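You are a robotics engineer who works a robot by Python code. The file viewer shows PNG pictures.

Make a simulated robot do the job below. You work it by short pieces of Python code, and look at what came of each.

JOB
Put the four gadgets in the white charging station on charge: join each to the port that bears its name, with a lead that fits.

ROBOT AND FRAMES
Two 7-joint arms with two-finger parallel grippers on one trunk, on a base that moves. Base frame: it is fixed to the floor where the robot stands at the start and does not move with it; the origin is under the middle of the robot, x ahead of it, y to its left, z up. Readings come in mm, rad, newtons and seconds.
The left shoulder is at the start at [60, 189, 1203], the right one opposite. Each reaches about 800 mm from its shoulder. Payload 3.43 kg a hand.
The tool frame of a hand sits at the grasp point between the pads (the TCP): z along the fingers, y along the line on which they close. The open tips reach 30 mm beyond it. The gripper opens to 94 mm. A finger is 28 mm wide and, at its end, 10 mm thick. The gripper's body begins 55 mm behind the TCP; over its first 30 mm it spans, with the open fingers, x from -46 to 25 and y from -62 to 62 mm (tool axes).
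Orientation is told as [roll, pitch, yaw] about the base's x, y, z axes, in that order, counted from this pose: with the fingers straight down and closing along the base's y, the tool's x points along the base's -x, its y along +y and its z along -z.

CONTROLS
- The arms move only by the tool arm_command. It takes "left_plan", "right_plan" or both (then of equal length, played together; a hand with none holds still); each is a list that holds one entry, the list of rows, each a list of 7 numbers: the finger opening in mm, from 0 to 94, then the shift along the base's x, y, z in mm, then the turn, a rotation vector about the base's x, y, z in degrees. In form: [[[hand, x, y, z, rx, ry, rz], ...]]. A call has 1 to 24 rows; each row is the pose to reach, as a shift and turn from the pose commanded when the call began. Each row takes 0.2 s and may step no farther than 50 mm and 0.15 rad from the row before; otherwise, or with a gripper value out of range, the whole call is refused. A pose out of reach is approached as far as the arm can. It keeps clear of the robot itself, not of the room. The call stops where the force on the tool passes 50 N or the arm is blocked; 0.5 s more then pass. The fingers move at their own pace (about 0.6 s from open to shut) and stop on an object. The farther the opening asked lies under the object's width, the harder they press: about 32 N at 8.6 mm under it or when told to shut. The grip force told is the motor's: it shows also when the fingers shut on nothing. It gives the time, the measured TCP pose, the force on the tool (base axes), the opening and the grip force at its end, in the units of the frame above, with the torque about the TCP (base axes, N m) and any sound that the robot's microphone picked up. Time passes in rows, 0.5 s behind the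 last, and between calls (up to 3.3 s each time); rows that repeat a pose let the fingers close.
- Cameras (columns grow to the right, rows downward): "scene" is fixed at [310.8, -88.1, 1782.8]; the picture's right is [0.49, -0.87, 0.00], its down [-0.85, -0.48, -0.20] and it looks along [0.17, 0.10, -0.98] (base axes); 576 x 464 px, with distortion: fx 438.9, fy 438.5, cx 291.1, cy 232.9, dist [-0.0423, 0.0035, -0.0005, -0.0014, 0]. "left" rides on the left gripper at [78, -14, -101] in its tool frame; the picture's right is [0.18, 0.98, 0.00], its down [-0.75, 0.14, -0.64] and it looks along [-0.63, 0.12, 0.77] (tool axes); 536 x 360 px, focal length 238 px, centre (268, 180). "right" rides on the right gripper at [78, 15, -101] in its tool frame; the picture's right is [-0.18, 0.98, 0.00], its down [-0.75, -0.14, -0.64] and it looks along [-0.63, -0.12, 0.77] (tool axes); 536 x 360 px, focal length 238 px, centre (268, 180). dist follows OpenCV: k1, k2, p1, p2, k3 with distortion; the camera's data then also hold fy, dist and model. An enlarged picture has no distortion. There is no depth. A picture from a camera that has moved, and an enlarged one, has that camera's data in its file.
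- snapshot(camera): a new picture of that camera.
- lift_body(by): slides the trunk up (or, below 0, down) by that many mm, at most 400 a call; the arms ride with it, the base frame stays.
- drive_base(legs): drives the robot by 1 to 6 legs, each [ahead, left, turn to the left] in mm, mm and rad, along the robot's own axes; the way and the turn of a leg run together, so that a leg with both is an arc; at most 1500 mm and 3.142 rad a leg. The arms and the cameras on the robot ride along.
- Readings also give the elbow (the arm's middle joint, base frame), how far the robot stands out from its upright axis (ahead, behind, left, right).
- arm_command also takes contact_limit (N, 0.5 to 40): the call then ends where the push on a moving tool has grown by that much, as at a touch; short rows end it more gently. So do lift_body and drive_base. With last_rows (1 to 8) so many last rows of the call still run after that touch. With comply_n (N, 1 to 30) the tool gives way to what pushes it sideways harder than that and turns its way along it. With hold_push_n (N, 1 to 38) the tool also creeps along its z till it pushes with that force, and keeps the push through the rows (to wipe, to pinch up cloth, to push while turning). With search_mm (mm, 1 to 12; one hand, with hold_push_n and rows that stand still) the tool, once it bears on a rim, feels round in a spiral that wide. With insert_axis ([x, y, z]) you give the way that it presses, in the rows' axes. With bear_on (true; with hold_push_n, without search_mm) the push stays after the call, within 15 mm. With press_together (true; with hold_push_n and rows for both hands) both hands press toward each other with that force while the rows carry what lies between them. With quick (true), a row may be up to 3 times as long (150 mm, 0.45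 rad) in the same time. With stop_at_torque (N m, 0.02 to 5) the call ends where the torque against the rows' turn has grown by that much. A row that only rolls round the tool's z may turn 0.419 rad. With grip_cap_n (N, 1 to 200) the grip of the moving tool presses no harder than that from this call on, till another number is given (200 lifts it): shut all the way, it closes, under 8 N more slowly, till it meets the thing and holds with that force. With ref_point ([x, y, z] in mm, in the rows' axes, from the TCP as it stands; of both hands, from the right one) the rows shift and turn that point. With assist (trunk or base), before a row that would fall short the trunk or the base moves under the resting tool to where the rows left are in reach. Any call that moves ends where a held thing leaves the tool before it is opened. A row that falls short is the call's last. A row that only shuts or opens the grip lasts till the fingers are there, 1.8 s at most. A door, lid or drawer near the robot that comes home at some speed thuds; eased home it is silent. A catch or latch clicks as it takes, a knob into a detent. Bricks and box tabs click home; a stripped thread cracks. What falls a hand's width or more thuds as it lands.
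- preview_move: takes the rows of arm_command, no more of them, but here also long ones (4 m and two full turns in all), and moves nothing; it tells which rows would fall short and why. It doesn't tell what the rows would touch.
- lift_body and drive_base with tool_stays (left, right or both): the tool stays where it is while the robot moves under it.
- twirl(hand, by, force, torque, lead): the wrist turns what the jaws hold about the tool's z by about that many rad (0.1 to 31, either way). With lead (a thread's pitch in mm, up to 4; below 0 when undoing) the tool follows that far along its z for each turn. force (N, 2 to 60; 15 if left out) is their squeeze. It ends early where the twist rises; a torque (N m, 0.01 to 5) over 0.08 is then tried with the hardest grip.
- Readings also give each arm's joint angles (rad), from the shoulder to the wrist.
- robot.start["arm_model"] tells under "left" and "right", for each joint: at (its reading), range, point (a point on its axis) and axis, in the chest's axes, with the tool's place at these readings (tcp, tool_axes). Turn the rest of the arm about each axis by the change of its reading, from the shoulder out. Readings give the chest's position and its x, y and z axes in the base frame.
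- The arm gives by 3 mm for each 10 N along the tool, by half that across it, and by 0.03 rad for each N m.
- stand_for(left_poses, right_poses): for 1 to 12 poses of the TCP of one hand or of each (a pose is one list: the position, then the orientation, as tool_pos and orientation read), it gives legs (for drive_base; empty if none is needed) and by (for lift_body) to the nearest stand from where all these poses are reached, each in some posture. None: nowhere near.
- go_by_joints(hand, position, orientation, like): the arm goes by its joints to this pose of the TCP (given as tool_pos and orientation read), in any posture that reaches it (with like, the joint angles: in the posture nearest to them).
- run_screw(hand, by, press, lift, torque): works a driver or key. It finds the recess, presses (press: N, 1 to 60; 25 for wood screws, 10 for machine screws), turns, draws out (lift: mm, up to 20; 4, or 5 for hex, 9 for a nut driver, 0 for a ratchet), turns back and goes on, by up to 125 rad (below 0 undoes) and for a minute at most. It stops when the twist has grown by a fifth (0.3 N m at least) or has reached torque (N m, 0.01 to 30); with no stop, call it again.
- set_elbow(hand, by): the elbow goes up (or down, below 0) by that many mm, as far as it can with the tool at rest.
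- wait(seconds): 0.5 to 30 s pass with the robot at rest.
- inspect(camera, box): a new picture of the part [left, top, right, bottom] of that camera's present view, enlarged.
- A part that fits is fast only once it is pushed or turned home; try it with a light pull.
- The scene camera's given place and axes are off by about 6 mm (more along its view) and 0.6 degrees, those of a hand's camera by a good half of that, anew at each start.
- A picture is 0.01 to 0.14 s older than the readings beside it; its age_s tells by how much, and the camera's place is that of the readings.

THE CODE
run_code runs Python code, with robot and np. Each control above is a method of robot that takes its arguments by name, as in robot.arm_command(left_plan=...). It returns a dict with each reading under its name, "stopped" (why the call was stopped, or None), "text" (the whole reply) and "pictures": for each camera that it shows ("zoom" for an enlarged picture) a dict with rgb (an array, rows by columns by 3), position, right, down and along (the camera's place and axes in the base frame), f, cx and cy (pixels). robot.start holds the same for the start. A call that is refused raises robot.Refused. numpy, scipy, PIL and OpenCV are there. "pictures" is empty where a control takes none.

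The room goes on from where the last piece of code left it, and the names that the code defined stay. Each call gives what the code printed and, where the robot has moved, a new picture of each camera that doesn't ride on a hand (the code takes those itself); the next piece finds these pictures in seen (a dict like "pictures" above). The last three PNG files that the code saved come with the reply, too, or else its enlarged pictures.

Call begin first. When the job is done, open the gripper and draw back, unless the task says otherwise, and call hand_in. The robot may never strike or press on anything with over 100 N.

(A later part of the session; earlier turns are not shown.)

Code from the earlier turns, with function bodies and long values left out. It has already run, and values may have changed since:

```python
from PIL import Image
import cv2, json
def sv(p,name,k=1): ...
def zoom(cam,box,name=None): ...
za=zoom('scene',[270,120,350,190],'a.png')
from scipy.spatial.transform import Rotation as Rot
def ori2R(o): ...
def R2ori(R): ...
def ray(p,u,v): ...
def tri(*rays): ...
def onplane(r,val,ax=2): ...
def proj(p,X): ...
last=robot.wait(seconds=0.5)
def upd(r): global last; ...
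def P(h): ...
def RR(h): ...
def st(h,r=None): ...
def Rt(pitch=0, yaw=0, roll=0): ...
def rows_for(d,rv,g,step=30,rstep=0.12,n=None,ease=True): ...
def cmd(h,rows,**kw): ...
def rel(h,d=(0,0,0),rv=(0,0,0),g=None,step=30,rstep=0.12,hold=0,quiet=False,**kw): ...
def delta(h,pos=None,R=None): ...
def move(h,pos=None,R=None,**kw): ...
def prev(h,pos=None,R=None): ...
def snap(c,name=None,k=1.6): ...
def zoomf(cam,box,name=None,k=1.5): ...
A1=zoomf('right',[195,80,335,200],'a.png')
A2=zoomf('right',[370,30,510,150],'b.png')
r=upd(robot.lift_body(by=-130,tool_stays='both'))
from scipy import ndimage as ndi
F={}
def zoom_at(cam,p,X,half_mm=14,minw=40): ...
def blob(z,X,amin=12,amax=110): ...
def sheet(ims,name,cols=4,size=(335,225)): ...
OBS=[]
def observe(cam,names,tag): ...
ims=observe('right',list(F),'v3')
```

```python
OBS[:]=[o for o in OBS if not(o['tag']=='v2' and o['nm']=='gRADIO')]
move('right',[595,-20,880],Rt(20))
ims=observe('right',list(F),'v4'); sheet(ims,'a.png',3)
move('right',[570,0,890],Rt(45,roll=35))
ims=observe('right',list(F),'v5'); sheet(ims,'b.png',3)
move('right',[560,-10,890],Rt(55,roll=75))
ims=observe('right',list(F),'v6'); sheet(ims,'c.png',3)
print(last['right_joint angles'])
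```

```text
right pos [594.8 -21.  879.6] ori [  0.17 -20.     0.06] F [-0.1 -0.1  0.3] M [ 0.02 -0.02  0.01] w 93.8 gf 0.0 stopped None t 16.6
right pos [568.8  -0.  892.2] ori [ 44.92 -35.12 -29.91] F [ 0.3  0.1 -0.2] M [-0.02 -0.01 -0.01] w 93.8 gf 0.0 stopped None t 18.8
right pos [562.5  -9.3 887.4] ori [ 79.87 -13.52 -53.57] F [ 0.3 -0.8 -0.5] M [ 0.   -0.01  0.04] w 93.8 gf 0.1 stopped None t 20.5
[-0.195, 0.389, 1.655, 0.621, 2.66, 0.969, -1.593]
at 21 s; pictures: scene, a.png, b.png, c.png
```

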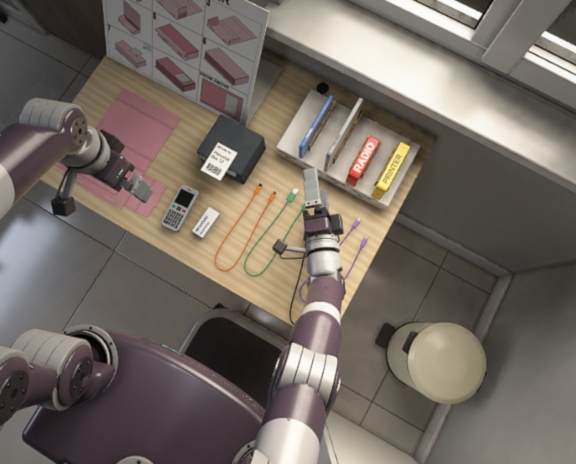

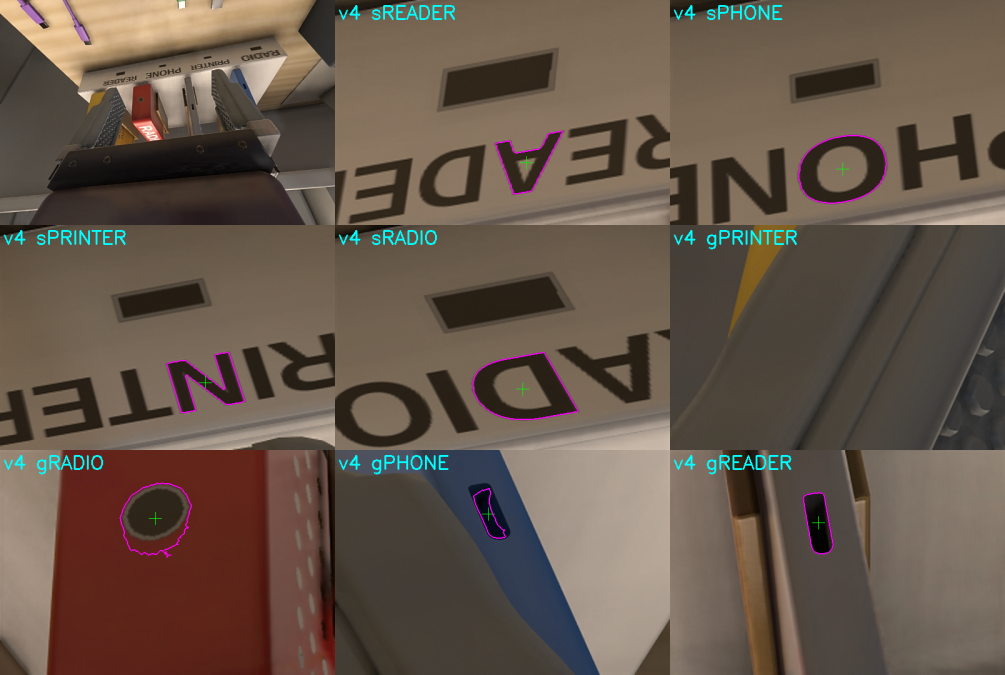

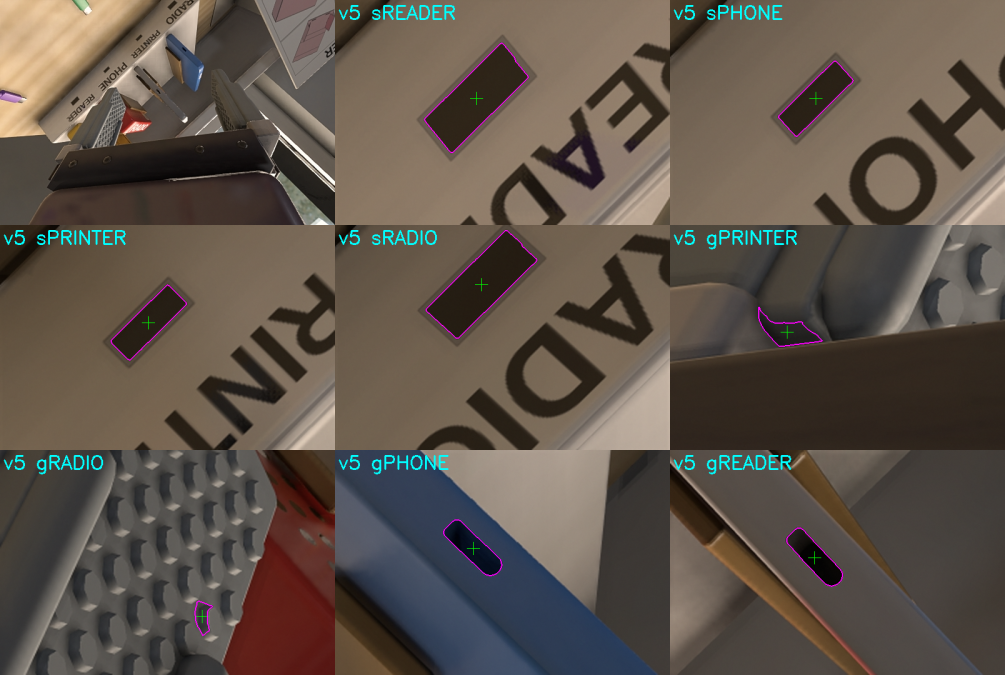

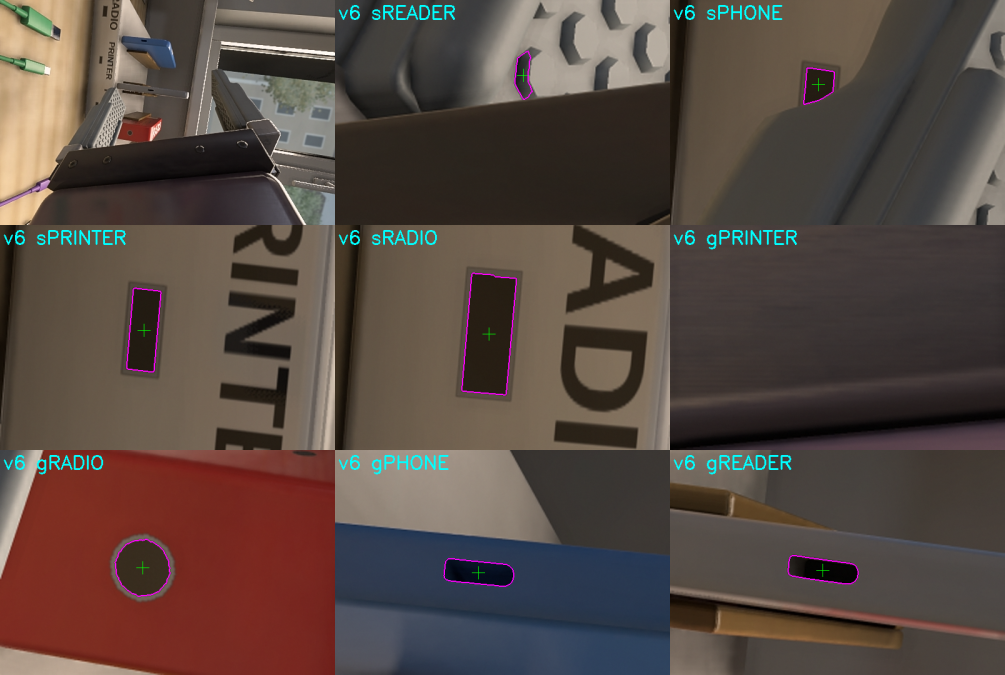

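```python
from scipy.optimize import least_squares
bad={('v5','gPRINTER'),('v5','gRADIO'),('v6','sREADER'),('v6','sPHONE')}
OBS[:]=[o for o in OBS if (o['tag'],o['nm']) not in bad]
fix=dict(sREADER=(498-335,79),sPHONE=(835-670,80),sPRINTER=(161,75),sRADIO=(499-335,77),gRADIO=(156,61),gPHONE=(155,61))
for o in OBS:
    if o['tag']=='v4' and o['nm'] in fix: o['uv']=(np.array(fix[o['nm']])+0.5)*1.6-0.5
CAL={'right':np.zeros(6),'left':np.zeros(6)}
def corr(z,c):
    Rc=np.column_stack([z['right'],z['down'],z['along']])
    U,_,Vt=np.linalg.svd(Rc);Rc=U@Vt
    R2=Rc@Rot.from_rotvec(np.radians(c[3:6])).as_matrix()
    q=dict(z); q['position']=np.array(z['position'])+Rc@c[:3]; q['right'],q['down'],q['along']=R2.T
    return q
def BA(obs,verbose=True):
    names=sorted({o['nm'] for o in obs}); cams=sorted({o['cam'] for o in obs})
    x0=np.concatenate([F[n] for n in names]+[CAL[c] for c in cams])
    def res(x):
        X=dict(zip(names,x[:3*len(names)].reshape(-1,3))); C=dict(zip(cams,x[3*len(names):].reshape(-1,6)))
        r=[]
        for o in obs:
            z=corr(o['z'],C[o['cam']]); d=(X[o['nm']]-z['position'])@z['along']
            r+=list((proj(z,X[o['nm']])-(o['uv']+0.5))*d/z['f']/0.4)
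        for c in cams: r+=list(C[c][:3]/3)+list(C[c][3:]/0.4)
        return np.array(r)
    s=least_squares(res,x0,loss='soft_l1')
    cov=np.linalg.inv(s.jac.T@s.jac); sd=np.sqrt(np.diag(cov))
    for i,n in enumerate(names):
        F[n]=s.x[3*i:3*i+3]; print(n,F[n],sd[3*i:3*i+3])
    for i,c in enumerate(cams):
        j=3*len(names)+6*i; CAL[c]=s.x[j:j+6]; print(c,CAL[c],sd[j:j+6])
    r=s.fun[:2*len(obs)].reshape(-1,2)*0.4
    print('rms mm',np.sqrt((r**2).mean()))
    if verbose:
        for t in sorted({o['tag'] for o in obs}): print(t,' '.join(f"{o['nm']}({e[0]:.1f},{e[1]:.1f})" for o,e in zip(obs,r) if o['tag']==t))
BA(OBS)
```

```text
gPHONE [641.79  73.65 838.38] [1.18 0.74 0.67]
gPRINTER [ 645.62 -128.24  840.56] [1.17 0.63 0.49]
gRADIO [642.83 -60.49 832.95] [1.03 0.34 0.47]
gREADER [642.18   6.65 856.42] [0.95 0.37 0.43]
sPHONE [639.4  -26.83 778.56] [0.7  0.44 0.54]
sPRINTER [638.72  39.9  779.12] [0.66 0.47 0.56]
sRADIO [638.04 106.39 779.59] [0.71 0.67 0.64]
sREADER [640.33 -93.8  777.98] [0.84 0.5  0.61]
right [ 1.09  0.22 -5.72  0.15  0.48  0.4 ] [0.82 0.94 0.78 0.25 0.18 0.14]
rms mm 0.5647105393164343
v0 sREADER(0.3,-0.4) sPHONE(0.4,-0.2) sPRINTER(0.4,0.0) sRADIO(0.3,0.3) gPRINTER(0.4,-0.1) gRADIO(0.3,-0.2) gPHONE(0.2,-0.2)
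v1 sREADER(-1.3,-1.0) sPHONE(-1.0,-1.0) sPRINTER(-0.8,-0.9) sRADIO(-0.7,-0.8) gPRINTER(-0.2,-0.3) gRADIO(-0.6,-0.7) gREADER(-0.3,-0.9)
v2 sREADER(0.0,-0.3) sPHONE(0.1,-0.3) sPRINTER(0.3,-0.2) sRADIO(0.3,-0.1)
v3 sREADER(0.3,0.1) sPHONE(0.3,0.1) sPRINTER(0.2,0.4) sRADIO(0.1,0.4) gPRINTER(-0.2,0.5) gRADIO(0.1,0.2) gREADER(0.3,-0.0)
v4 sREADER(-0.6,0.6) sPHONE(-0.9,0.3) sPRINTER(-1.0,0.1) sRADIO(-1.4,-0.1) gRADIO(-0.2,0.9) gPHONE(-0.8,0.0) gREADER(-0.2,0.2)
v5 sREADER(1.0,0.9) sPHONE(0.7,1.0) sPRINTER(0.5,1.2) sRADIO(0.2,1.4) gPHONE(0.4,1.0) gREADER(0.7,0.6)
v6 sPRINTER(-0.4,-0.0) sRADIO(-0.4,-0.3) gRADIO(0.0,-0.1) gPHONE(-0.2,-0.2) gREADER(-0.2,-0.2)
at 21 s; pictures: none, as the robot has not moved
```

```python
zg=zoomf('scene',[280,160,360,250],'a.png',2)
zg2=zoomf('scene',[70,125,160,215],'b.png',2)
print(zg['rgb'].shape, zg['f'])
```

```text
(461, 576, 3) 2238.2
at 21 s; pictures: a.png, b.png
```

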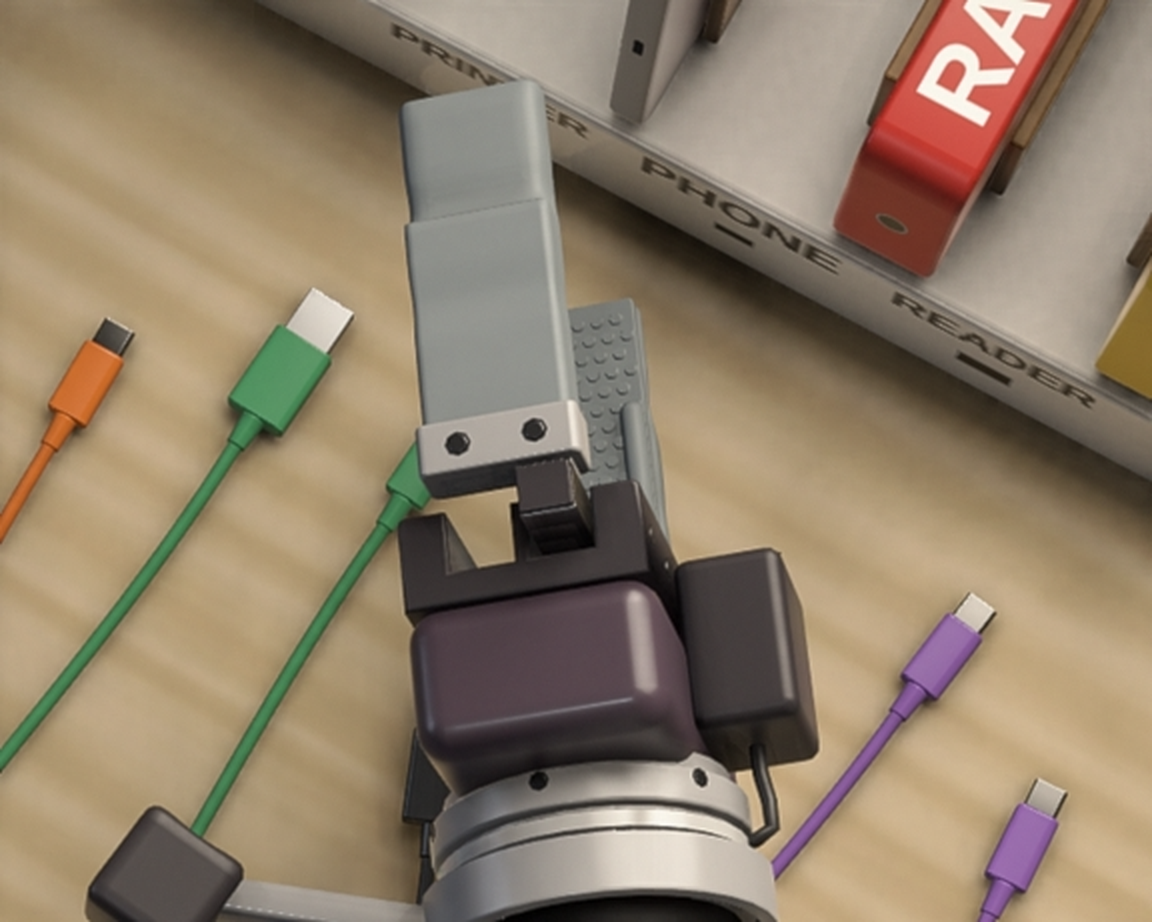

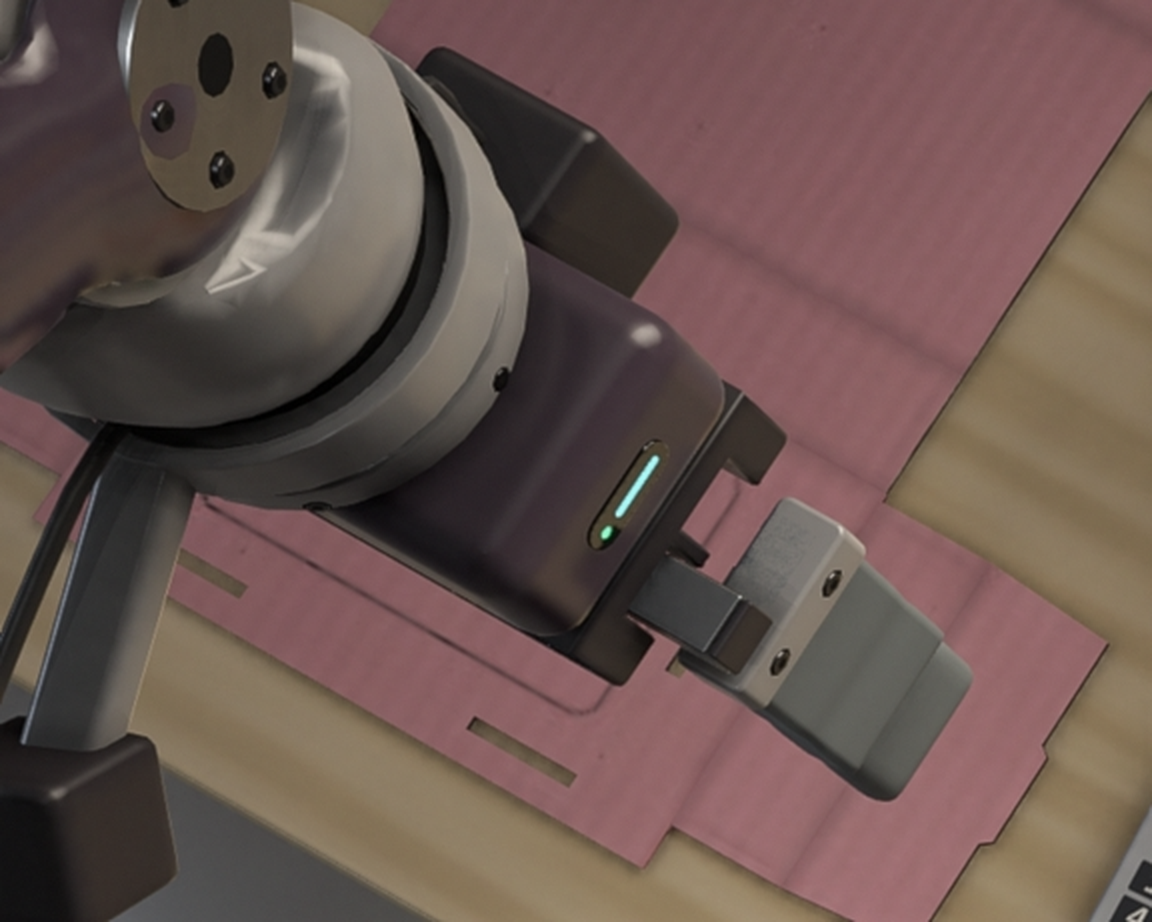

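```python
AM=robot.start['arm_model']
def fk(h,q,chest=None):
    m=AM[h]; R=np.eye(3); t=np.zeros(3); pts=[]
    for i in range(7):
        a=np.array(m['axis'][i]);a=a/np.linalg.norm(a);p=np.array(m['point'][i])
        pts.append(R@p+t)
        Ri=Rot.from_rotvec(a*(q[i]-m['at'][i])).as_matrix()
        t=R@(p-Ri@p)+t; R=R@Ri
    c=np.array(last['chest position']) if chest is None else np.array(chest)
    return R@np.array(m['tcp'])+t+c, R@np.array(m['tool_axes']).T, np.array(pts)+c
print(fk('right',last['right_joint angles'])[:2],P('right'),RR('right'))
def iks(h,pos,R,chest=None,n=14,seed=0):
    rng=np.random.default_rng(seed); rg=np.array(AM[h]['range']); out=[]
    mid=rg.mean(1); half=(rg[:,1]-rg[:,0])/2
    def res(q):
        p,Rq,_=fk(h,q,chest)
        return np.r_[(p-pos),200*Rot.from_matrix(Rq@R.T).as_rotvec(),0.5*((q-mid)/half)**3]
    for i in range(n):
        q0=mid+half*rng.uniform(-0.9,0.9,7); q0[0]=0
        s=least_squares(res,q0,bounds=(rg[:,0],rg[:,1]),max_nfev=60)
        if np.linalg.norm(s.fun[:6])<1 and not any(np.abs(s.x-o).max()<0.3 for o in out): out.append(s.x)
    return out
Z180=np.diag([-1.,-1,1])
def Rf(th=60,yaw=0,roll=0): return Rt(th,yaw,roll)@Z180
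for nm,pos,R in [('sRADIO',[600,106,805],Rf()),('sREADER',[600,-94,805],Rf()),('pick p2',[510,-150,790],Rf()),('gPHONE',[600,46,838],Rf(roll=90)),('gPRINTER',[600,-156,840],Rf(roll=90))]:
    print(nm)
    for q in iks('right',np.array(pos,float),R): print('  ',q,fk('right',q)[2][[3,5]].round().tolist())
print(Rf(roll=90))
```

```text
(array([561.9 ,  -8.87, 892.06]), array([[-0.58,  0.  ,  0.82],
       [ 0.78,  0.29,  0.55],
       [-0.23,  0.96, -0.17]])) [562.5  -9.3 887.4] [[-0.58  0.    0.82]
 [ 0.78  0.29  0.55]
 [-0.23  0.96 -0.17]]
sRADIO
   [-0.68  1.04  0.9   0.54  1.19 -0.63  2.42] [[272.0, -16.0, 1099.0], [422.0, 106.0, 908.0]]
   [-0.68  1.04  0.87  0.57 -1.97  0.63 -0.7 ] [[273.0, -15.0, 1101.0], [422.0, 106.0, 908.0]]
   [-0.68  1.16  0.48  0.97  1.02 -0.69  2.63] [[294.0, 2.0, 1124.0], [422.0, 106.0, 908.0]]
sREADER
   [-0.25  0.69  1.23  0.83  0.36 -0.67  2.99] [[290.0, -128.0, 1144.0], [422.0, -94.0, 908.0]]
   [-0.25  0.66  1.31  0.74 -2.77  0.64 -0.18] [[282.0, -130.0, 1139.0], [422.0, -94.0, 908.0]]
pick p2
gPHONE
   [-0.35  1.12  0.81  0.95 -0.18 -1.3  -1.52] [[323.0, -93.0, 1089.0], [422.0, -57.0, 838.0]]
   [-0.35  1.3   0.37  1.31 -0.18 -1.41 -1.54] [[349.0, -83.0, 1099.0], [422.0, -57.0, 838.0]]
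gPRINTER
   [ 0.19  1.1   0.78  1.07 -0.73 -1.42 -1.44] [[337.0, -242.0, 1098.0], [422.0, -259.0, 840.0]]
   [ 0.19  1.25  0.44  1.34 -0.72 -1.48 -1.5 ] [[358.0, -246.0, 1105.0], [422.0, -259.0, 840.0]]
[[ 0.5   0.    0.87]
 [-0.87 -0.    0.5 ]
 [ 0.   -1.   -0.  ]]
at 21 s; pictures: none, as the robot has not moved
```

```python
tests=[('sRADIO',[600,106,805],Rf()),('sREADER',[600,-94,805],Rf()),('pick p2',[520,-150,790],Rf()),('pick kA',[465,-18,790],Rf(yaw=25)),('pick kA2',[465,-18,790],Rf()),('pick o1',[505,131,790],Rf()),('gPHONE',[600,46,838],Rf(roll=90)),('gPRINTER',[600,-156,840],Rf(roll=90))]
for cz in (1200,1100,1020,950):
    print('chest',cz)
    for nm,pos,R in tests:
        qs=iks('right',np.array(pos,float),R,chest=[1,1,cz],n=8)
        print('  ',nm,' | '.join(str(q) for q in qs[:3]))
```

```text
chest 1200
   sRADIO [-0.68  1.5   0.52  0.53  1.1  -0.66  2.53] | [-0.68  1.5   0.5   0.55 -2.05  0.66 -0.6 ]
   sREADER [-0.25  1.1   1.13  0.54  0.34 -0.7   3.  ] | [-0.25  1.09  1.18  0.47 -2.79  0.67 -0.15]
   pick p2 
   pick kA 
   pick kA2 [-0.64  0.92  1.53  0.5   0.72 -0.9   3.  ] | [-0.64  0.95  1.41  0.67 -2.45  0.95 -0.09] | [-0.64  1.51  0.14  1.73  0.58 -1.24 -2.99]
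   pick o1 [-0.87  1.33  0.85  0.5   1.18 -0.8   2.65] | [-0.87  1.33  0.83  0.52 -1.97  0.8  -0.49]
   gPHONE [-0.35  1.59  0.49  0.79 -0.18 -1.3  -1.52]
   gPRINTER [ 0.19  1.56  0.47  0.91 -0.73 -1.43 -1.45]
chest 1100
   sRADIO [-0.68  1.01  0.91  0.55  1.19 -0.63  2.41] | [-0.68  1.01  0.89  0.58 -1.96  0.63 -0.71]
   sREADER [-0.25  0.66  1.23  0.85  0.36 -0.66  2.98] | [-0.25  0.63  1.31  0.76 -2.77  0.63 -0.18]
   pick p2 
   pick kA 
   pick kA2 [-0.64  0.44  1.53  1.    0.72 -0.9   3.  ] | [-0.64  1.18  0.15  2.03  0.58 -1.23 -3.  ] | [-0.64  0.5   1.4   1.12 -2.45  0.95 -0.09]
   pick o1 [-0.87  0.85  1.16  0.6   1.25 -0.77  2.55] | [-0.87  0.85  1.13  0.63 -1.91  0.78 -0.58]
   gPHONE [-0.35  1.09  0.81  0.97 -0.18 -1.3  -1.52] | [-0.35  1.28  0.36  1.33 -0.18 -1.41 -1.54]
   gPRINTER [ 0.19  1.08  0.78  1.09 -0.73 -1.42 -1.44] | [ 0.19  1.23  0.44  1.36 -0.72 -1.48 -1.5 ]
chest 1020
   sRADIO [-0.68  0.71  1.04  0.62  1.33 -0.6   2.25] | [-0.68  0.72  1.01  0.66 -1.83  0.6  -0.87]
   sREADER [-0.25  0.37  1.23  1.04  0.41 -0.58  2.92] | [-0.25  0.35  1.29  0.99 -2.72  0.55 -0.24]
   pick p2 
   pick kA 
   pick kA2 [-0.64  0.25  1.24  1.46  0.72 -0.9   3.  ] | [-0.64  0.2   1.32  1.4  -2.4   0.88 -0.17]
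   pick o1 [-0.87  0.55  1.2   0.78  1.32 -0.75  2.44] | [-0.87  0.56  1.16  0.82 -1.84  0.76 -0.68]
   gPHONE [-0.35  0.89  0.66  1.33 -0.18 -1.31 -1.52] | [-0.35  0.75  0.97  1.07 -0.19 -1.22 -1.51] | [-0.35  1.03  0.36  1.55 -0.18 -1.38 -1.54]
   gPRINTER [ 0.19  0.72  0.96  1.17 -0.74 -1.35 -1.38] | [ 0.19  0.99  0.41  1.6  -0.72 -1.46 -1.47]
chest 950
   sRADIO [-0.68  0.52  1.03  0.72  1.47 -0.58  2.08] | [-0.68  0.53  0.99  0.77 -1.7   0.58 -1.04]
   sREADER [-0.25  0.17  1.18  1.17  0.5  -0.46  2.81] | [-0.25  0.19  1.15  1.2  -2.65  0.48 -0.32]
   pick p2 [-0.13 -0.29  1.63  1.27  0.24 -0.51  3.  ]
   pick kA 
   pick kA2 [-0.64  0.09  1.06  1.7   0.78 -0.83  2.91] | [-0.64  0.05  1.13  1.65 -2.34  0.81 -0.26]
   pick o1 [-0.87  0.35  1.14  0.95  1.41 -0.74  2.32] | [-0.87  0.38  1.08  1.01 -1.75  0.74 -0.79]
   gPHONE [-0.35  0.66  0.67  1.46 -0.19 -1.22 -1.51] | [-0.35  0.84  0.33  1.69 -0.18 -1.29 -1.52]
   gPRINTER [ 0.19  0.61  0.7   1.51 -0.74 -1.34 -1.36]
at 21 s; pictures: none, as the robot has not moved
```

```python
tests=[('sRADIO',[600,106,805],Rf()),('sREADER',[600,-94,805],Rf()),('pick p1',[550,-117,790],Rf(yaw=-5)),('pick p2',[520,-150,790],Rf(yaw=0)),('pick kA',[470,-35,790],Rf(yaw=25)),('pick kA2',[465,-18,790],Rf()),('pick o1',[505,131,790],Rf()),('gPHONE',[600,46,838],Rf(roll=90)),('gPRINTER',[600,-156,840],Rf(roll=90))]
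for ch in ([1,-100,1000],[-40,-100,1000]):
    print('chest',ch)
    for nm,pos,R in tests:
        qs=iks('right',np.array(pos,float),R,chest=ch,n=8)
        print('  ',nm,' | '.join(str(q) for q in qs[:3]))
    for nm,pos,R in [('hold printer',[700,-128,885],Rt(0)),('hold printer30',[700,-128,885],Rt(30)),('hold reader',[700,7,915],Rt(0))]:
        qs=iks('left',np.array(pos,float),R,chest=ch,n=6)
        print('  L',nm,' | '.join(str(q) for q in qs[:3]))
zoomf('scene',[330,330,576,464],'a.png',1.5)
```

```text
chest [1, -100, 1000]
   sRADIO [-0.83  1.11  0.4   0.74  1.62 -0.69  2.01] | [-0.83  1.14  0.3   0.83 -1.56  0.69 -1.09]
   sREADER [-0.49  0.41  1.25  0.83  0.95 -0.53  2.53] | [-0.49  0.41  1.23  0.85 -2.2   0.53 -0.6 ]
   pick p1 [-0.54  0.33  1.24  1.09  0.91 -0.7   2.71] | [-0.54  0.33  1.24  1.09 -2.23  0.7  -0.43]
   pick p2 [-0.46  0.25  1.2   1.39  0.57 -0.78  2.95] | [-0.46  0.2   1.28  1.32 -2.55  0.75 -0.22]
   pick kA [-0.62  0.    1.59  1.1   0.28 -0.61  3.  ] | [-0.62  0.01  1.57  1.12 -2.86  0.62 -0.14]
   pick kA2 [-0.87  0.31  1.23  1.17  1.15 -0.81  2.68] | [-0.87  0.32  1.21  1.18 -1.99  0.81 -0.45]
   pick o1 [-1.    0.88  0.77  0.68  1.63 -0.82  2.15] | [-1.    0.94  0.6   0.86 -1.57  0.82 -0.91]
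   gPHONE [-0.57  0.91  0.64  1.16  0.05 -1.13 -1.59] | [-0.57  1.08  0.26  1.44  0.05 -1.21 -1.59]
   gPRINTER [-0.08  0.66  0.93  1.28 -0.46 -1.32 -1.45] | [-0.08  0.91  0.43  1.65 -0.45 -1.43 -1.5 ]
  L hold printer 
  L hold printer30 [-0.38  1.22 -0.06  0.63 -0.25  0.88  0.49]
  L hold reader 
chest [-40, -100, 1000]
   sRADIO [-0.77  1.34  0.11  0.67  1.74 -0.66  1.82] | [-0.77  1.35  0.09  0.68 -1.41  0.66 -1.32]
   sREADER [-0.45  0.55  1.18  0.63  1.07 -0.44  2.35] | [-0.45  0.55  1.16  0.65 -2.09  0.45 -0.77]
   pick p1 [-0.49  0.43  1.23  0.89  0.97 -0.61  2.58] | [-0.49  0.43  1.23  0.89 -2.17  0.61 -0.56]
   pick p2 [-0.4   0.3   1.23  1.18  0.59 -0.66  2.87] | [-0.41  0.28  1.27  1.14 -2.54  0.65 -0.29]
   pick kA [-0.55  0.08  1.65  0.83  0.22 -0.47  3.  ]
   pick kA2 [-0.79  0.37  1.23  1.01  1.15 -0.74  2.58] | [-0.79  0.38  1.21  1.03 -2.    0.74 -0.55]
   pick o1 [-0.94  1.04  0.55  0.71  1.63 -0.77  2.09] | [-0.94  1.09  0.38  0.86 -1.56  0.77 -0.98]
   gPHONE [-0.52  1.04  0.49  1.07 -0.   -1.03 -1.57]
   gPRINTER [-0.07  0.56  1.52  0.37  2.58  0.96  1.92] | [-0.07  0.77  0.83  1.15 -0.48 -1.21 -1.39] | [-0.07  0.98  0.38  1.5  -0.47 -1.31 -1.44]
  L hold printer 
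  L hold printer30 
  L hold reader
at 21 s; pictures: a.png
```

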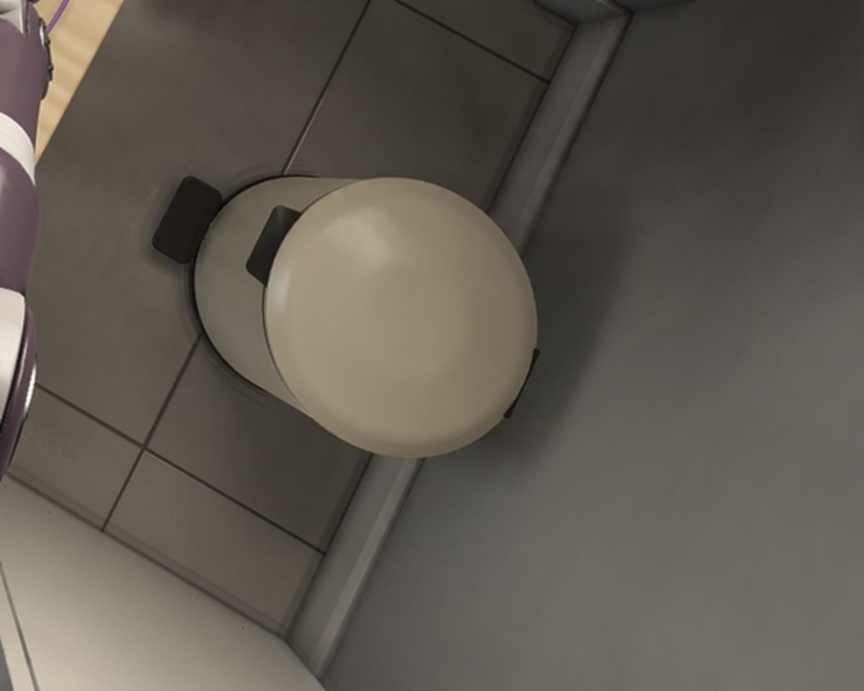

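```python
move('right',[530,-30,980])
move('left',[430,340,990],Rt(25))
r=upd(robot.lift_body(by=-110,tool_stays='both')); print(r['stopped'],r['chest position'],r['left_joint angles'],r['right_joint angles'])
qs=iks('right',np.array([550,0,950.]),Rf(60)); print(qs)
```

```text
right pos [531.2 -29.4 980.2] ori [ 79.76 -13.52 -53.8 ] F [-0.7  1.6  0.1] M [ 0.03  0.   -0.01] w 93.8 gf 0.1 stopped None t 22.0
left pos [430.7 338.9 989. ] ori [  0.06 -24.69  -0.29] F [-0.3  0.2 -0.1] M [ 0.04 -0.04  0.01] w 94.0 gf 0.1 stopped None t 23.3
None [1.8, 1.6, 1083.5] [0.485, -0.084, 0.717, 1.752, 0.508, 0.41, -0.923] [-0.148, -0.19, 1.614, 1.159, 2.576, 0.904, -1.518]
[array([-0.54,  0.14,  1.12,  1.29,  0.93, -0.59,  2.6 ]), array([-0.54,  0.15,  1.1 ,  1.31, -2.22,  0.6 , -0.53]), array([-0.54,  0.44,  0.57,  1.71,  0.76, -0.7 ,  2.8 ])]
at 26 s; pictures: scene
```

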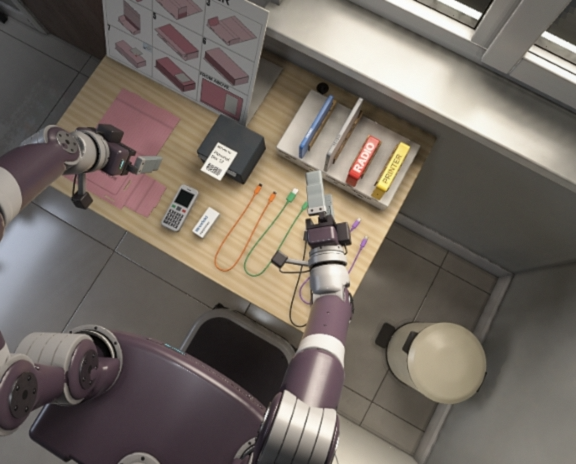

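```python
def gj(h,pos,R,like):
    r=upd(robot.go_by_joints(hand=h,position=[float(x) for x in pos],orientation=[float(x) for x in R2ori(R)],like=[float(x) for x in like]))
    st(h); print(r[h+'_joint angles'],r['chest position']); return r
rel('right',[0,0,40])
gj('right',[550,0,1000],Rf(60),[-0.54,0.1,1.1,1.3,-2.2,0.6,-0.53])
move('right',[550,0,920])
r=upd(robot.lift_body(by=-100,tool_stays='both')); print(r['stopped'],r['chest position'],r['left_joint angles'],r['right_joint angles'])
snap('right','a.png');
```

```text
right pos [ 530.8  -30.5 1023.7] ori [ 79.76 -13.58 -53.8 ] F [ 0.  -0.2  0.7] M [0.03 0.02 0.03] w 93.8 gf 0.1 stopped None t 26.9
right pos [ 550.1    0.4 1000.1] ori [ -0.23  59.93 179.62] F [0.1 0.6 0.3] M [0.   0.03 0.04] w 93.8 gf 0.1 stopped None t 31.9
[-0.545, 0.054, 1.096, 1.314, -2.1, 0.548, -0.672] [0.5, 0.7, 1100.7]
right pos [550.   -0.5 919.5] ori [ -0.29  59.87 179.45] F [0.3 0.  0.7] M [-0.02 -0.01 -0.02] w 93.8 gf 0.1 stopped None t 33.0
None [1.4, 1.1, 1049.6] [0.485, -0.241, 0.857, 1.597, 0.37, 0.569, -0.768] [-0.541, 0.07, 1.208, 1.22, -2.149, 0.562, -0.616]
at 36 s; pictures: scene, a.png
```

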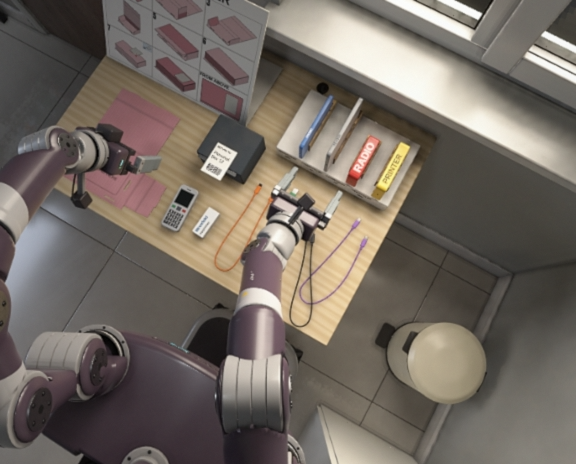

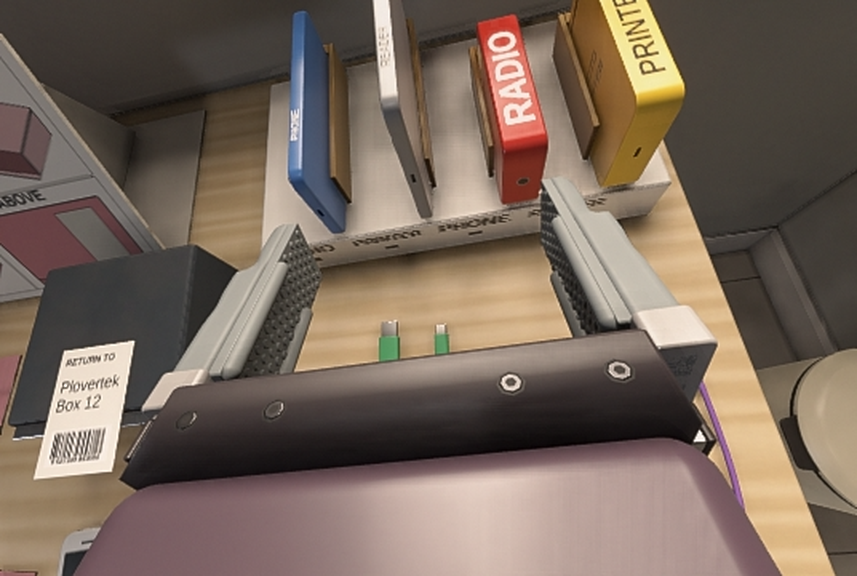

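```python
def C(p,cam): 
    q=corr(p,CAL[cam]); return q
def blob(z,X,cam='right',amin=5,amax=110,rad=3.0):
    zc_=C(z,cam)
    g=ndi.gaussian_filter(z['rgb'].astype(float).max(2),1.0); G=ndi.gaussian_gradient_magnitude(g,1)
    u,v=proj(zc_,X); dist=(np.array(X)-zc_['position'])@zc_['along']; s=z['f']/dist
    best=None
    for th in np.arange(10,160,3):
        lab,n=ndi.label(g<th)
        for i,sl in enumerate(ndi.find_objects(lab),1):
            m=lab[sl]==i
            if m.sum()/s/s<amin*0.5: continue
            m=ndi.binary_fill_holes(m); a=m.sum()/s/s
            if a<amin or a>amax: continue
            if sl[0].start==0 or sl[1].start==0 or sl[0].stop==g.shape[0] or sl[1].stop==g.shape[1]: continue
            yy,xx=np.nonzero(m); c=np.array([xx.mean()+sl[1].start,yy.mean()+sl[0].start])
            if np.linalg.norm(c-[u,v])/s>rad: continue
            hull=cv2.contourArea(cv2.convexHull(np.c_[xx,yy].astype(np.int32)))
            if m.sum()/max(hull,1)<0.92: continue
            M=np.zeros(g.shape,bool);M[sl]=m
            edge=M^ndi.binary_erosion(M)
            gm=G[edge].mean()
            if best is None or gm>best[0]: best=(gm,c,a,M)
    return best
def observe(cam,names,tag,rad=3.0):
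    p=snap(cam); ims=[p['rgb']]
    for nm in names:
        z=zoom_at(cam,C(p,cam),F[nm])
        if z is None: continue
        b=blob(z,F[nm],cam,rad=rad); im=np.ascontiguousarray(z['rgb']).astype(np.uint8).copy()
        u,v=proj(C(z,cam),F[nm]); cv2.drawMarker(im,(int(u),int(v)),(255,255,0),cv2.MARKER_TILTED_CROSS,14,1)
        if b:
            OBS.append(dict(cam=cam,tag=tag,nm=nm,uv=b[1],z={k:v for k,v in z.items() if k!='rgb'},area=b[2],tp=P(cam),tR=RR(cam)))
            cv2.drawMarker(im,tuple(int(round(x)) for x in b[1]),(0,255,0),cv2.MARKER_CROSS,20,1)
            im[b[3]^ndi.binary_erosion(b[3],iterations=2)]=(255,0,255)
        cv2.putText(im,f'{tag} {nm}',(5,30),0,1,(0,255,255),2)
        ims.append(im)
    return ims
PN=list(F)
move('right',[530,10,840],Rf(60))
sheet(observe('right',PN,'v7'),'a.png',3)
move('right',[560,70,830],Rf(60))
sheet(observe('right',PN,'v8'),'b.png',3)
move('right',[570,-60,830],Rf(60))
sheet(observe('right',PN,'v9'),'c.png',3)
print(last['right_joint angles'],last['chest position'])
```

```text
right pos [530.5   8.7 840.3] ori [ -0.29  59.87 179.56] F [0.4 0.  0.2] M [-0.02 -0.02  0.02] w 93.8 gf 0.0 stopped None t 37.3
right pos [559.9  71.  829.9] ori [   0.92   60.1  -179.16] F [0.2 0.1 1.1] M [-0.01  0.01 -0.02] w 93.8 gf 0.1 stopped None t 38.4
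right pos [571.  -60.  829.1] ori [  -0.52   59.76 -180.08] F [0.7 0.2 0.6] M [-0.01  0.    0.  ] w 93.8 gf 0.1 stopped None t 39.8
[-0.36, 0.25, 1.417, 0.97, -2.578, 0.588, -0.298] [1.5, 0.9, 1049.6]
at 40 s; pictures: scene, a.png, b.png, c.png
```

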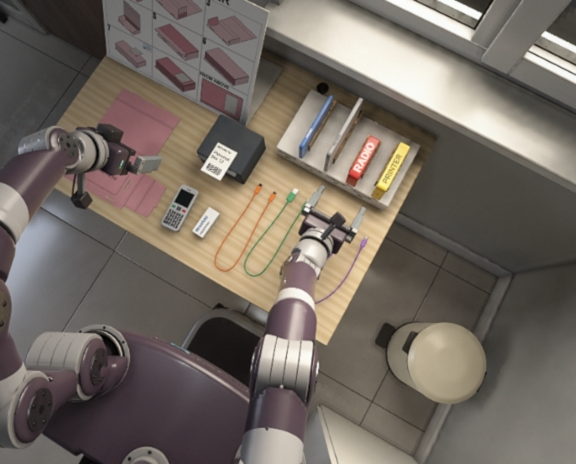

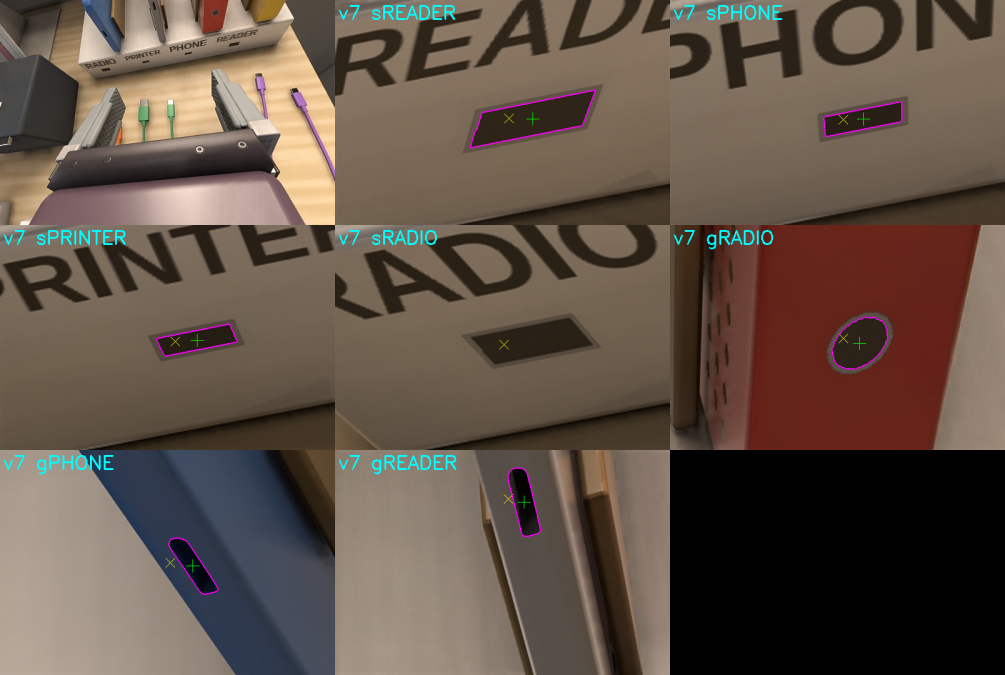

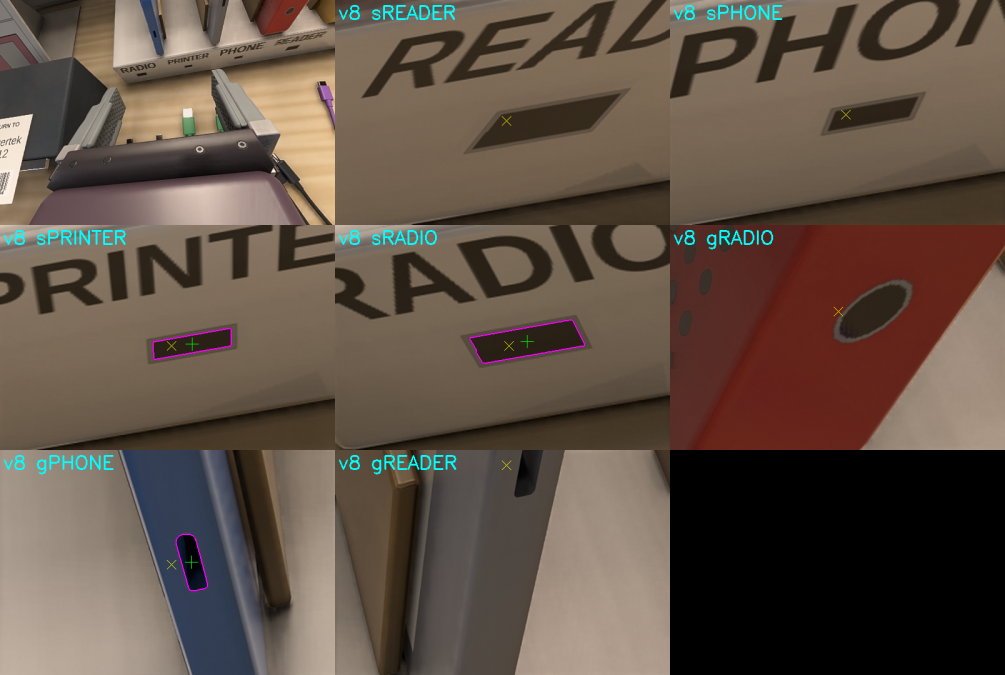

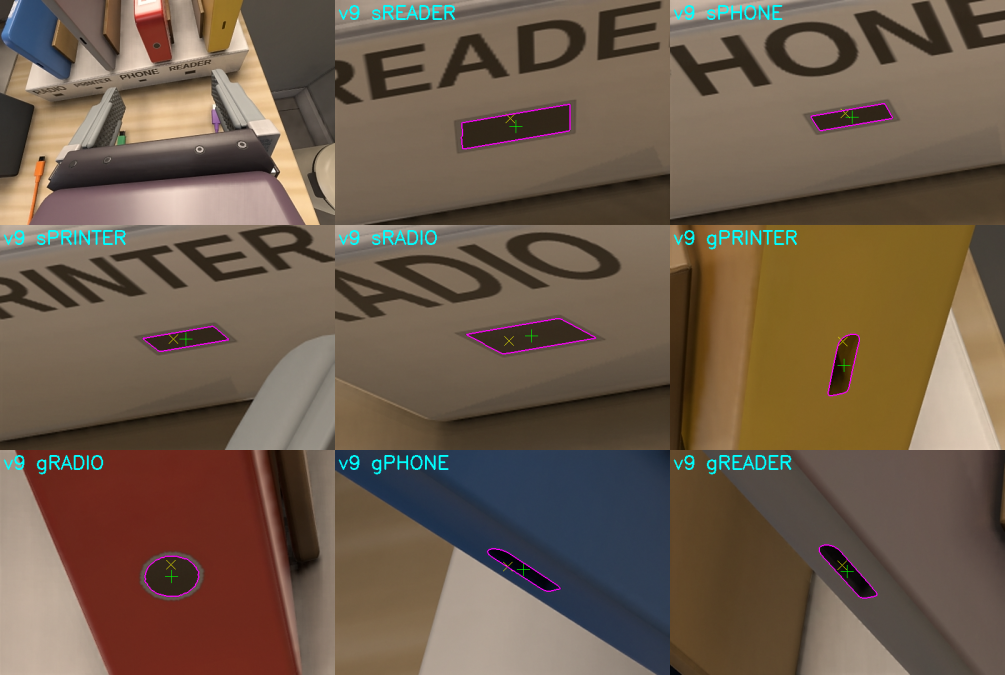

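```python
seen_t=set()
for o in OBS:
    if o['tag'] in seen_t: continue
    seen_t.add(o['tag']); print(o['tag'],o['tR'].T@(o['z']['position']-o['tp']),np.round(o['tR'].T@o['z']['along'],4).tolist())
FS={'right':0.,'left':0.}
def BA(obs,verbose=True,sp=0.6,sr=0.12,fitf=False):
    names=sorted({o['nm'] for o in obs}); cams=sorted({o['cam'] for o in obs}); tags=sorted({o['tag'] for o in obs})
    nn=3*len(names); nc=7*len(cams)
    x0=np.concatenate([F[n] for n in names]+[np.r_[CAL[c],0] for c in cams]+[np.zeros(6*len(tags))])
    pre=[]
    for o in obs:
        z=o['z'];Rc=np.column_stack([z['right'],z['down'],z['along']]);U,_,Vt=np.linalg.svd(Rc)
        pre.append((U@Vt,np.array(z['position']),(o['uv']+0.5-[z['cx'],z['cy']])/z['f'],names.index(o['nm']),cams.index(o['cam']),tags.index(o['tag']),o['tp']))
    Rc,pc,xy,ni,ci,ti,tp=[np.array(a) for a in zip(*pre)]
    def res(x):
        X=x[:nn].reshape(-1,3)[ni]; Cc=x[nn:nn+nc].reshape(-1,7); V=x[nn+nc:].reshape(-1,6)
        X=tp+Rot.from_rotvec(np.radians(V[ti,3:])).apply(X-tp)+V[ti,:3]
        q=np.einsum('nji,nj->ni',Rc,X-pc)-Cc[ci,:3]
        q=Rot.from_rotvec(np.radians(Cc[ci,3:6])).inv().apply(q)
        e=(q[:,:2]*(1+Cc[ci,6:7]/100)-xy*q[:,2:])/0.12
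        return np.r_[e.ravel(),(Cc/[3,3,3,.4,.4,.4,1 if fitf else 1e-3]).ravel(),(V/[sp,sp,sp,sr,sr,sr]).ravel()]
    s=least_squares(res,x0,loss='soft_l1',f_scale=2)
    sd=np.sqrt(np.diag(np.linalg.inv(s.jac.T@s.jac)))
    for i,n in enumerate(names):
        F[n]=s.x[3*i:3*i+3].copy(); print(n,F[n],sd[3*i:3*i+3])
    for i,c in enumerate(cams):
        j=nn+7*i; CAL[c]=s.x[j:j+6].copy(); print(c,s.x[j:j+7],sd[j:j+7])
    r=s.fun[:2*len(obs)]*0.12; print('rms',np.sqrt((r**2).mean()),'max',np.abs(r).max())
    if verbose:
        for t,v in zip(tags,s.x[nn+nc:].reshape(-1,6)): print(t,v)
BA(OBS,fitf=True,verbose=False)
BA(OBS)
```

```text
v0 [  77.47   13.42 -101.31] [-0.6307, -0.1199, 0.7667]
v1 [  75.99   15.12 -101.12] [-0.6311, -0.1174, 0.7667]
v2 [  77.21   13.38 -100.8 ] [-0.6292, -0.1168, 0.7684]
v3 [  77.99   12.2  -102.29] [-0.6315, -0.1154, 0.7667]
v4 [  76.69   14.11 -102.36] [-0.632, -0.1176, 0.7661]
v5 [  77.27   14.26 -100.87] [-0.6331, -0.1203, 0.7647]
v6 [  76.74   16.7  -101.5 ] [-0.6312, -0.1201, 0.7663]
v7 [ 77.5   15.76 -99.83] [-0.6301, -0.1158, 0.7679]
v8 [  78.56   16.61 -100.66] [-0.6315, -0.1209, 0.7659]
v9 [  78.5    17.26 -100.99] [-0.631, -0.1198, 0.7666]
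gPHONE [640.94  71.93 838.  ] [0.75 0.42 0.55]
gPRINTER [ 641.19 -126.44  841.35] [0.81 0.63 0.6 ]
gRADIO [640.68 -60.39 833.36] [0.73 0.37 0.54]
gREADER [640.94   5.76 856.21] [0.72 0.27 0.52]
sPHONE [638.7  -27.43 779.12] [0.72 0.28 0.62]
sPRINTER [638.61  38.71 778.98] [0.72 0.3  0.62]
sRADIO [638.55 104.92 778.81] [0.76 0.54 0.67]
sREADER [638.86 -93.64 779.2 ] [0.76 0.5  0.66]
right [ 2.25 -0.05 -3.84  0.17  0.03  0.07 -0.14] [0.32 0.5  1.03 0.08 0.09 0.15 0.26]
rms 0.02148774626627155 max 0.05820871213509449
gPHONE [640.93  71.92 838.  ] [0.75 0.41 0.55]
gPRINTER [ 641.21 -126.42  841.36] [0.8  0.63 0.6 ]
gRADIO [640.68 -60.38 833.37] [0.73 0.37 0.54]
gREADER [640.95   5.76 856.21] [0.72 0.27 0.52]
sPHONE [638.69 -27.43 779.14] [0.72 0.28 0.62]
sPRINTER [638.6  38.7 779. ] [0.72 0.3  0.62]
sRADIO [638.54 104.89 778.81] [0.76 0.54 0.67]
sREADER [638.85 -93.62 779.22] [0.76 0.5  0.66]
right [ 2.27 -0.01 -4.06  0.19  0.02  0.06 -0.  ] [0.32 0.5  0.95 0.07 0.09 0.15 0.  ]
rms 0.02235284847510726 max 0.06360454509919578
v0 [ 0.19 -1.05 -0.2  -0.08  0.01 -0.07]
v1 [ 0.87  0.53  0.67  0.05 -0.06  0.02]
v2 [ 0.2  -0.18  0.15 -0.02 -0.02  0.  ]
v3 [ 0.23 -0.65 -0.05 -0.02 -0.02 -0.02]
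v4 [-0.16  0.42  0.23  0.09  0.01  0.03]
v5 [-1.22  0.38 -0.42  0.03  0.08 -0.03]
v6 [-0.11  0.57  0.14 -0.01 -0.    0.03]
v7 [ 0.17 -0.29 -0.57 -0.1  -0.01  0.02]
v8 [-0.18 -0.26  0.5   0.05  0.02  0.  ]
v9 [-0.18  0.33 -0.42 -0.02  0.02 -0.02]
at 40 s; pictures: none, as the robot has not moved
```

```python
VIS=list(PN)
def loc(cam,names=None,rad=3.5,verbose=True):
    """returns snapshot (corrected) and a function that corrects any picture of this resting pose"""
    p=snap(cam); pc=C(p,cam); ob=[]
    for nm in (VIS if names is None else names):
        z=zoom_at(cam,pc,F[nm])
        if z is None: continue
        b=blob(z,F[nm],cam,rad=rad)
        if b is None: continue
        zc_=C(z,cam); o,d=ray(zc_,*(b[1]+0.5))
        A={'sRADIO':12.6*5.1,'sREADER':12.6*5.1,'gRADIO':28}.get(nm,8.9*3.1)*abs(d[0])/(d@zc_['along'])
        if not 0.7<b[2]/A<1.45: 
            if verbose: print('drop',nm,round(b[2]/A,2))
            continue
        ob.append((nm,zc_,b[1]+0.5))
    tp=P(cam)
    def app(z,v):
        Rv=Rot.from_rotvec(np.radians(v[3:])).as_matrix(); q=dict(z)
        q['position']=tp+Rv@(z['position']-tp)+v[:3]
        for k in('right','down','along'): q[k]=Rv@z[k]
        return q
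    def res(v):
        r=[]
        for nm,z,uv in ob:
            q=app(z,v); r+=list((proj(q,F[nm])-uv)*((F[nm]-q['position'])@q['along'])/q['f']/0.08)
        return np.r_[r,v[:3]/0.7,v[3:]/0.12]
    s=least_squares(res,np.zeros(6),loss='soft_l1')
    if verbose: print('loc',cam,[o[0] for o in ob],'corr',s.x,'maxres',(np.abs(s.fun[:-6]).max()*0.08).round(2) if ob else None)
    fx=lambda z: app(C(z,cam),s.x)
    return fx(p),fx
def zat(cam,p,fx,X,half=14,minw=40):
    z=zoom_at(cam,p,np.array(X,float),half,minw); return None if z is None else fx(z)
def rect(z,c,e1,e2,h1,h2,s=14,grid=5,gain=1.0):
    """rectified view on the plane through c; e1 -> right, e2 -> up"""
    c=np.array(c,float);e1=np.array(e1,float);e2=np.array(e2,float)
    a=(np.arange(int(2*h1*s))+.5)/s-h1; b=h2-(np.arange(int(2*h2*s))+.5)/s
    X=c+a[None,:,None]*e1+b[:,None,None]*e2-z['position']
    d=X@z['along']; u=z['cx']+z['f']*(X@z['right'])/d-.5; v=z['cy']+z['f']*(X@z['down'])/d-.5
    im=cv2.remap(np.ascontiguousarray(z['rgb']).astype(np.uint8),u.astype(np.float32),v.astype(np.float32),cv2.INTER_CUBIC)
    im=np.clip(im*float(gain),0,255).astype(np.uint8)
    if grid:
        c1=c@e1;c2=c@e2; sg1=np.sign(e1.sum());sg2=np.sign(e2.sum())
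        for t in np.arange(np.ceil((c1-h1)/grid)*grid,c1+h1,grid):
            x=int((t-c1+h1)*s); cv2.putText(im,f'{t*sg1:.0f}',(x-10,12),0,0.4,(0,255,255),1)
            for w in np.arange(np.ceil((c2-h2)/grid)*grid,c2+h2,grid):
                y=int((c2+h2-w)*s); cv2.drawMarker(im,(x,y),(0,255,255),cv2.MARKER_CROSS,5,1)
        for w in np.arange(np.ceil((c2-h2)/grid)*grid,c2+h2,grid):
            cv2.putText(im,f'{w*sg2:.0f}',(0,int((c2+h2-w)*s)+4),0,0.4,(0,255,255),1)
    return im
p,fx=loc('right')
z=zat('right',p,fx,F['sREADER'],12)
a=rect(z,F['sREADER'],[0,-1,0],[0,0,1],14,22,s=16,gain=2)
Image.fromarray(a).save('a.png')
move('right',[505,30,830],Rf(60))
p,fx=loc('right'); sv(p,'b.png',1.6)
zq=zat('right',p,fx,[565,32,765],30); sv(zq,'c.png',2); V1=zq
```

```text
loc right ['sREADER', 'sPHONE', 'sPRINTER', 'sRADIO', 'gPRINTER', 'gRADIO', 'gPHONE', 'gREADER'] corr [ 0.19 -0.35  0.4   0.03 -0.03  0.03] maxres 0.05
right pos [505.   28.8 829.5] ori [ -0.69  60.16 179.28] F [-0.3 -1.4  0.5] M [-0.01  0.02  0.01] w 93.8 gf 0.1 stopped None t 41.1
loc right ['sREADER', 'sPHONE', 'sPRINTER', 'sRADIO', 'gPHONE'] corr [-0.37  0.19 -0.88  0.09  0.05  0.04] maxres 0.03
at 41 s; pictures: scene, a.png, b.png, c.png
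```

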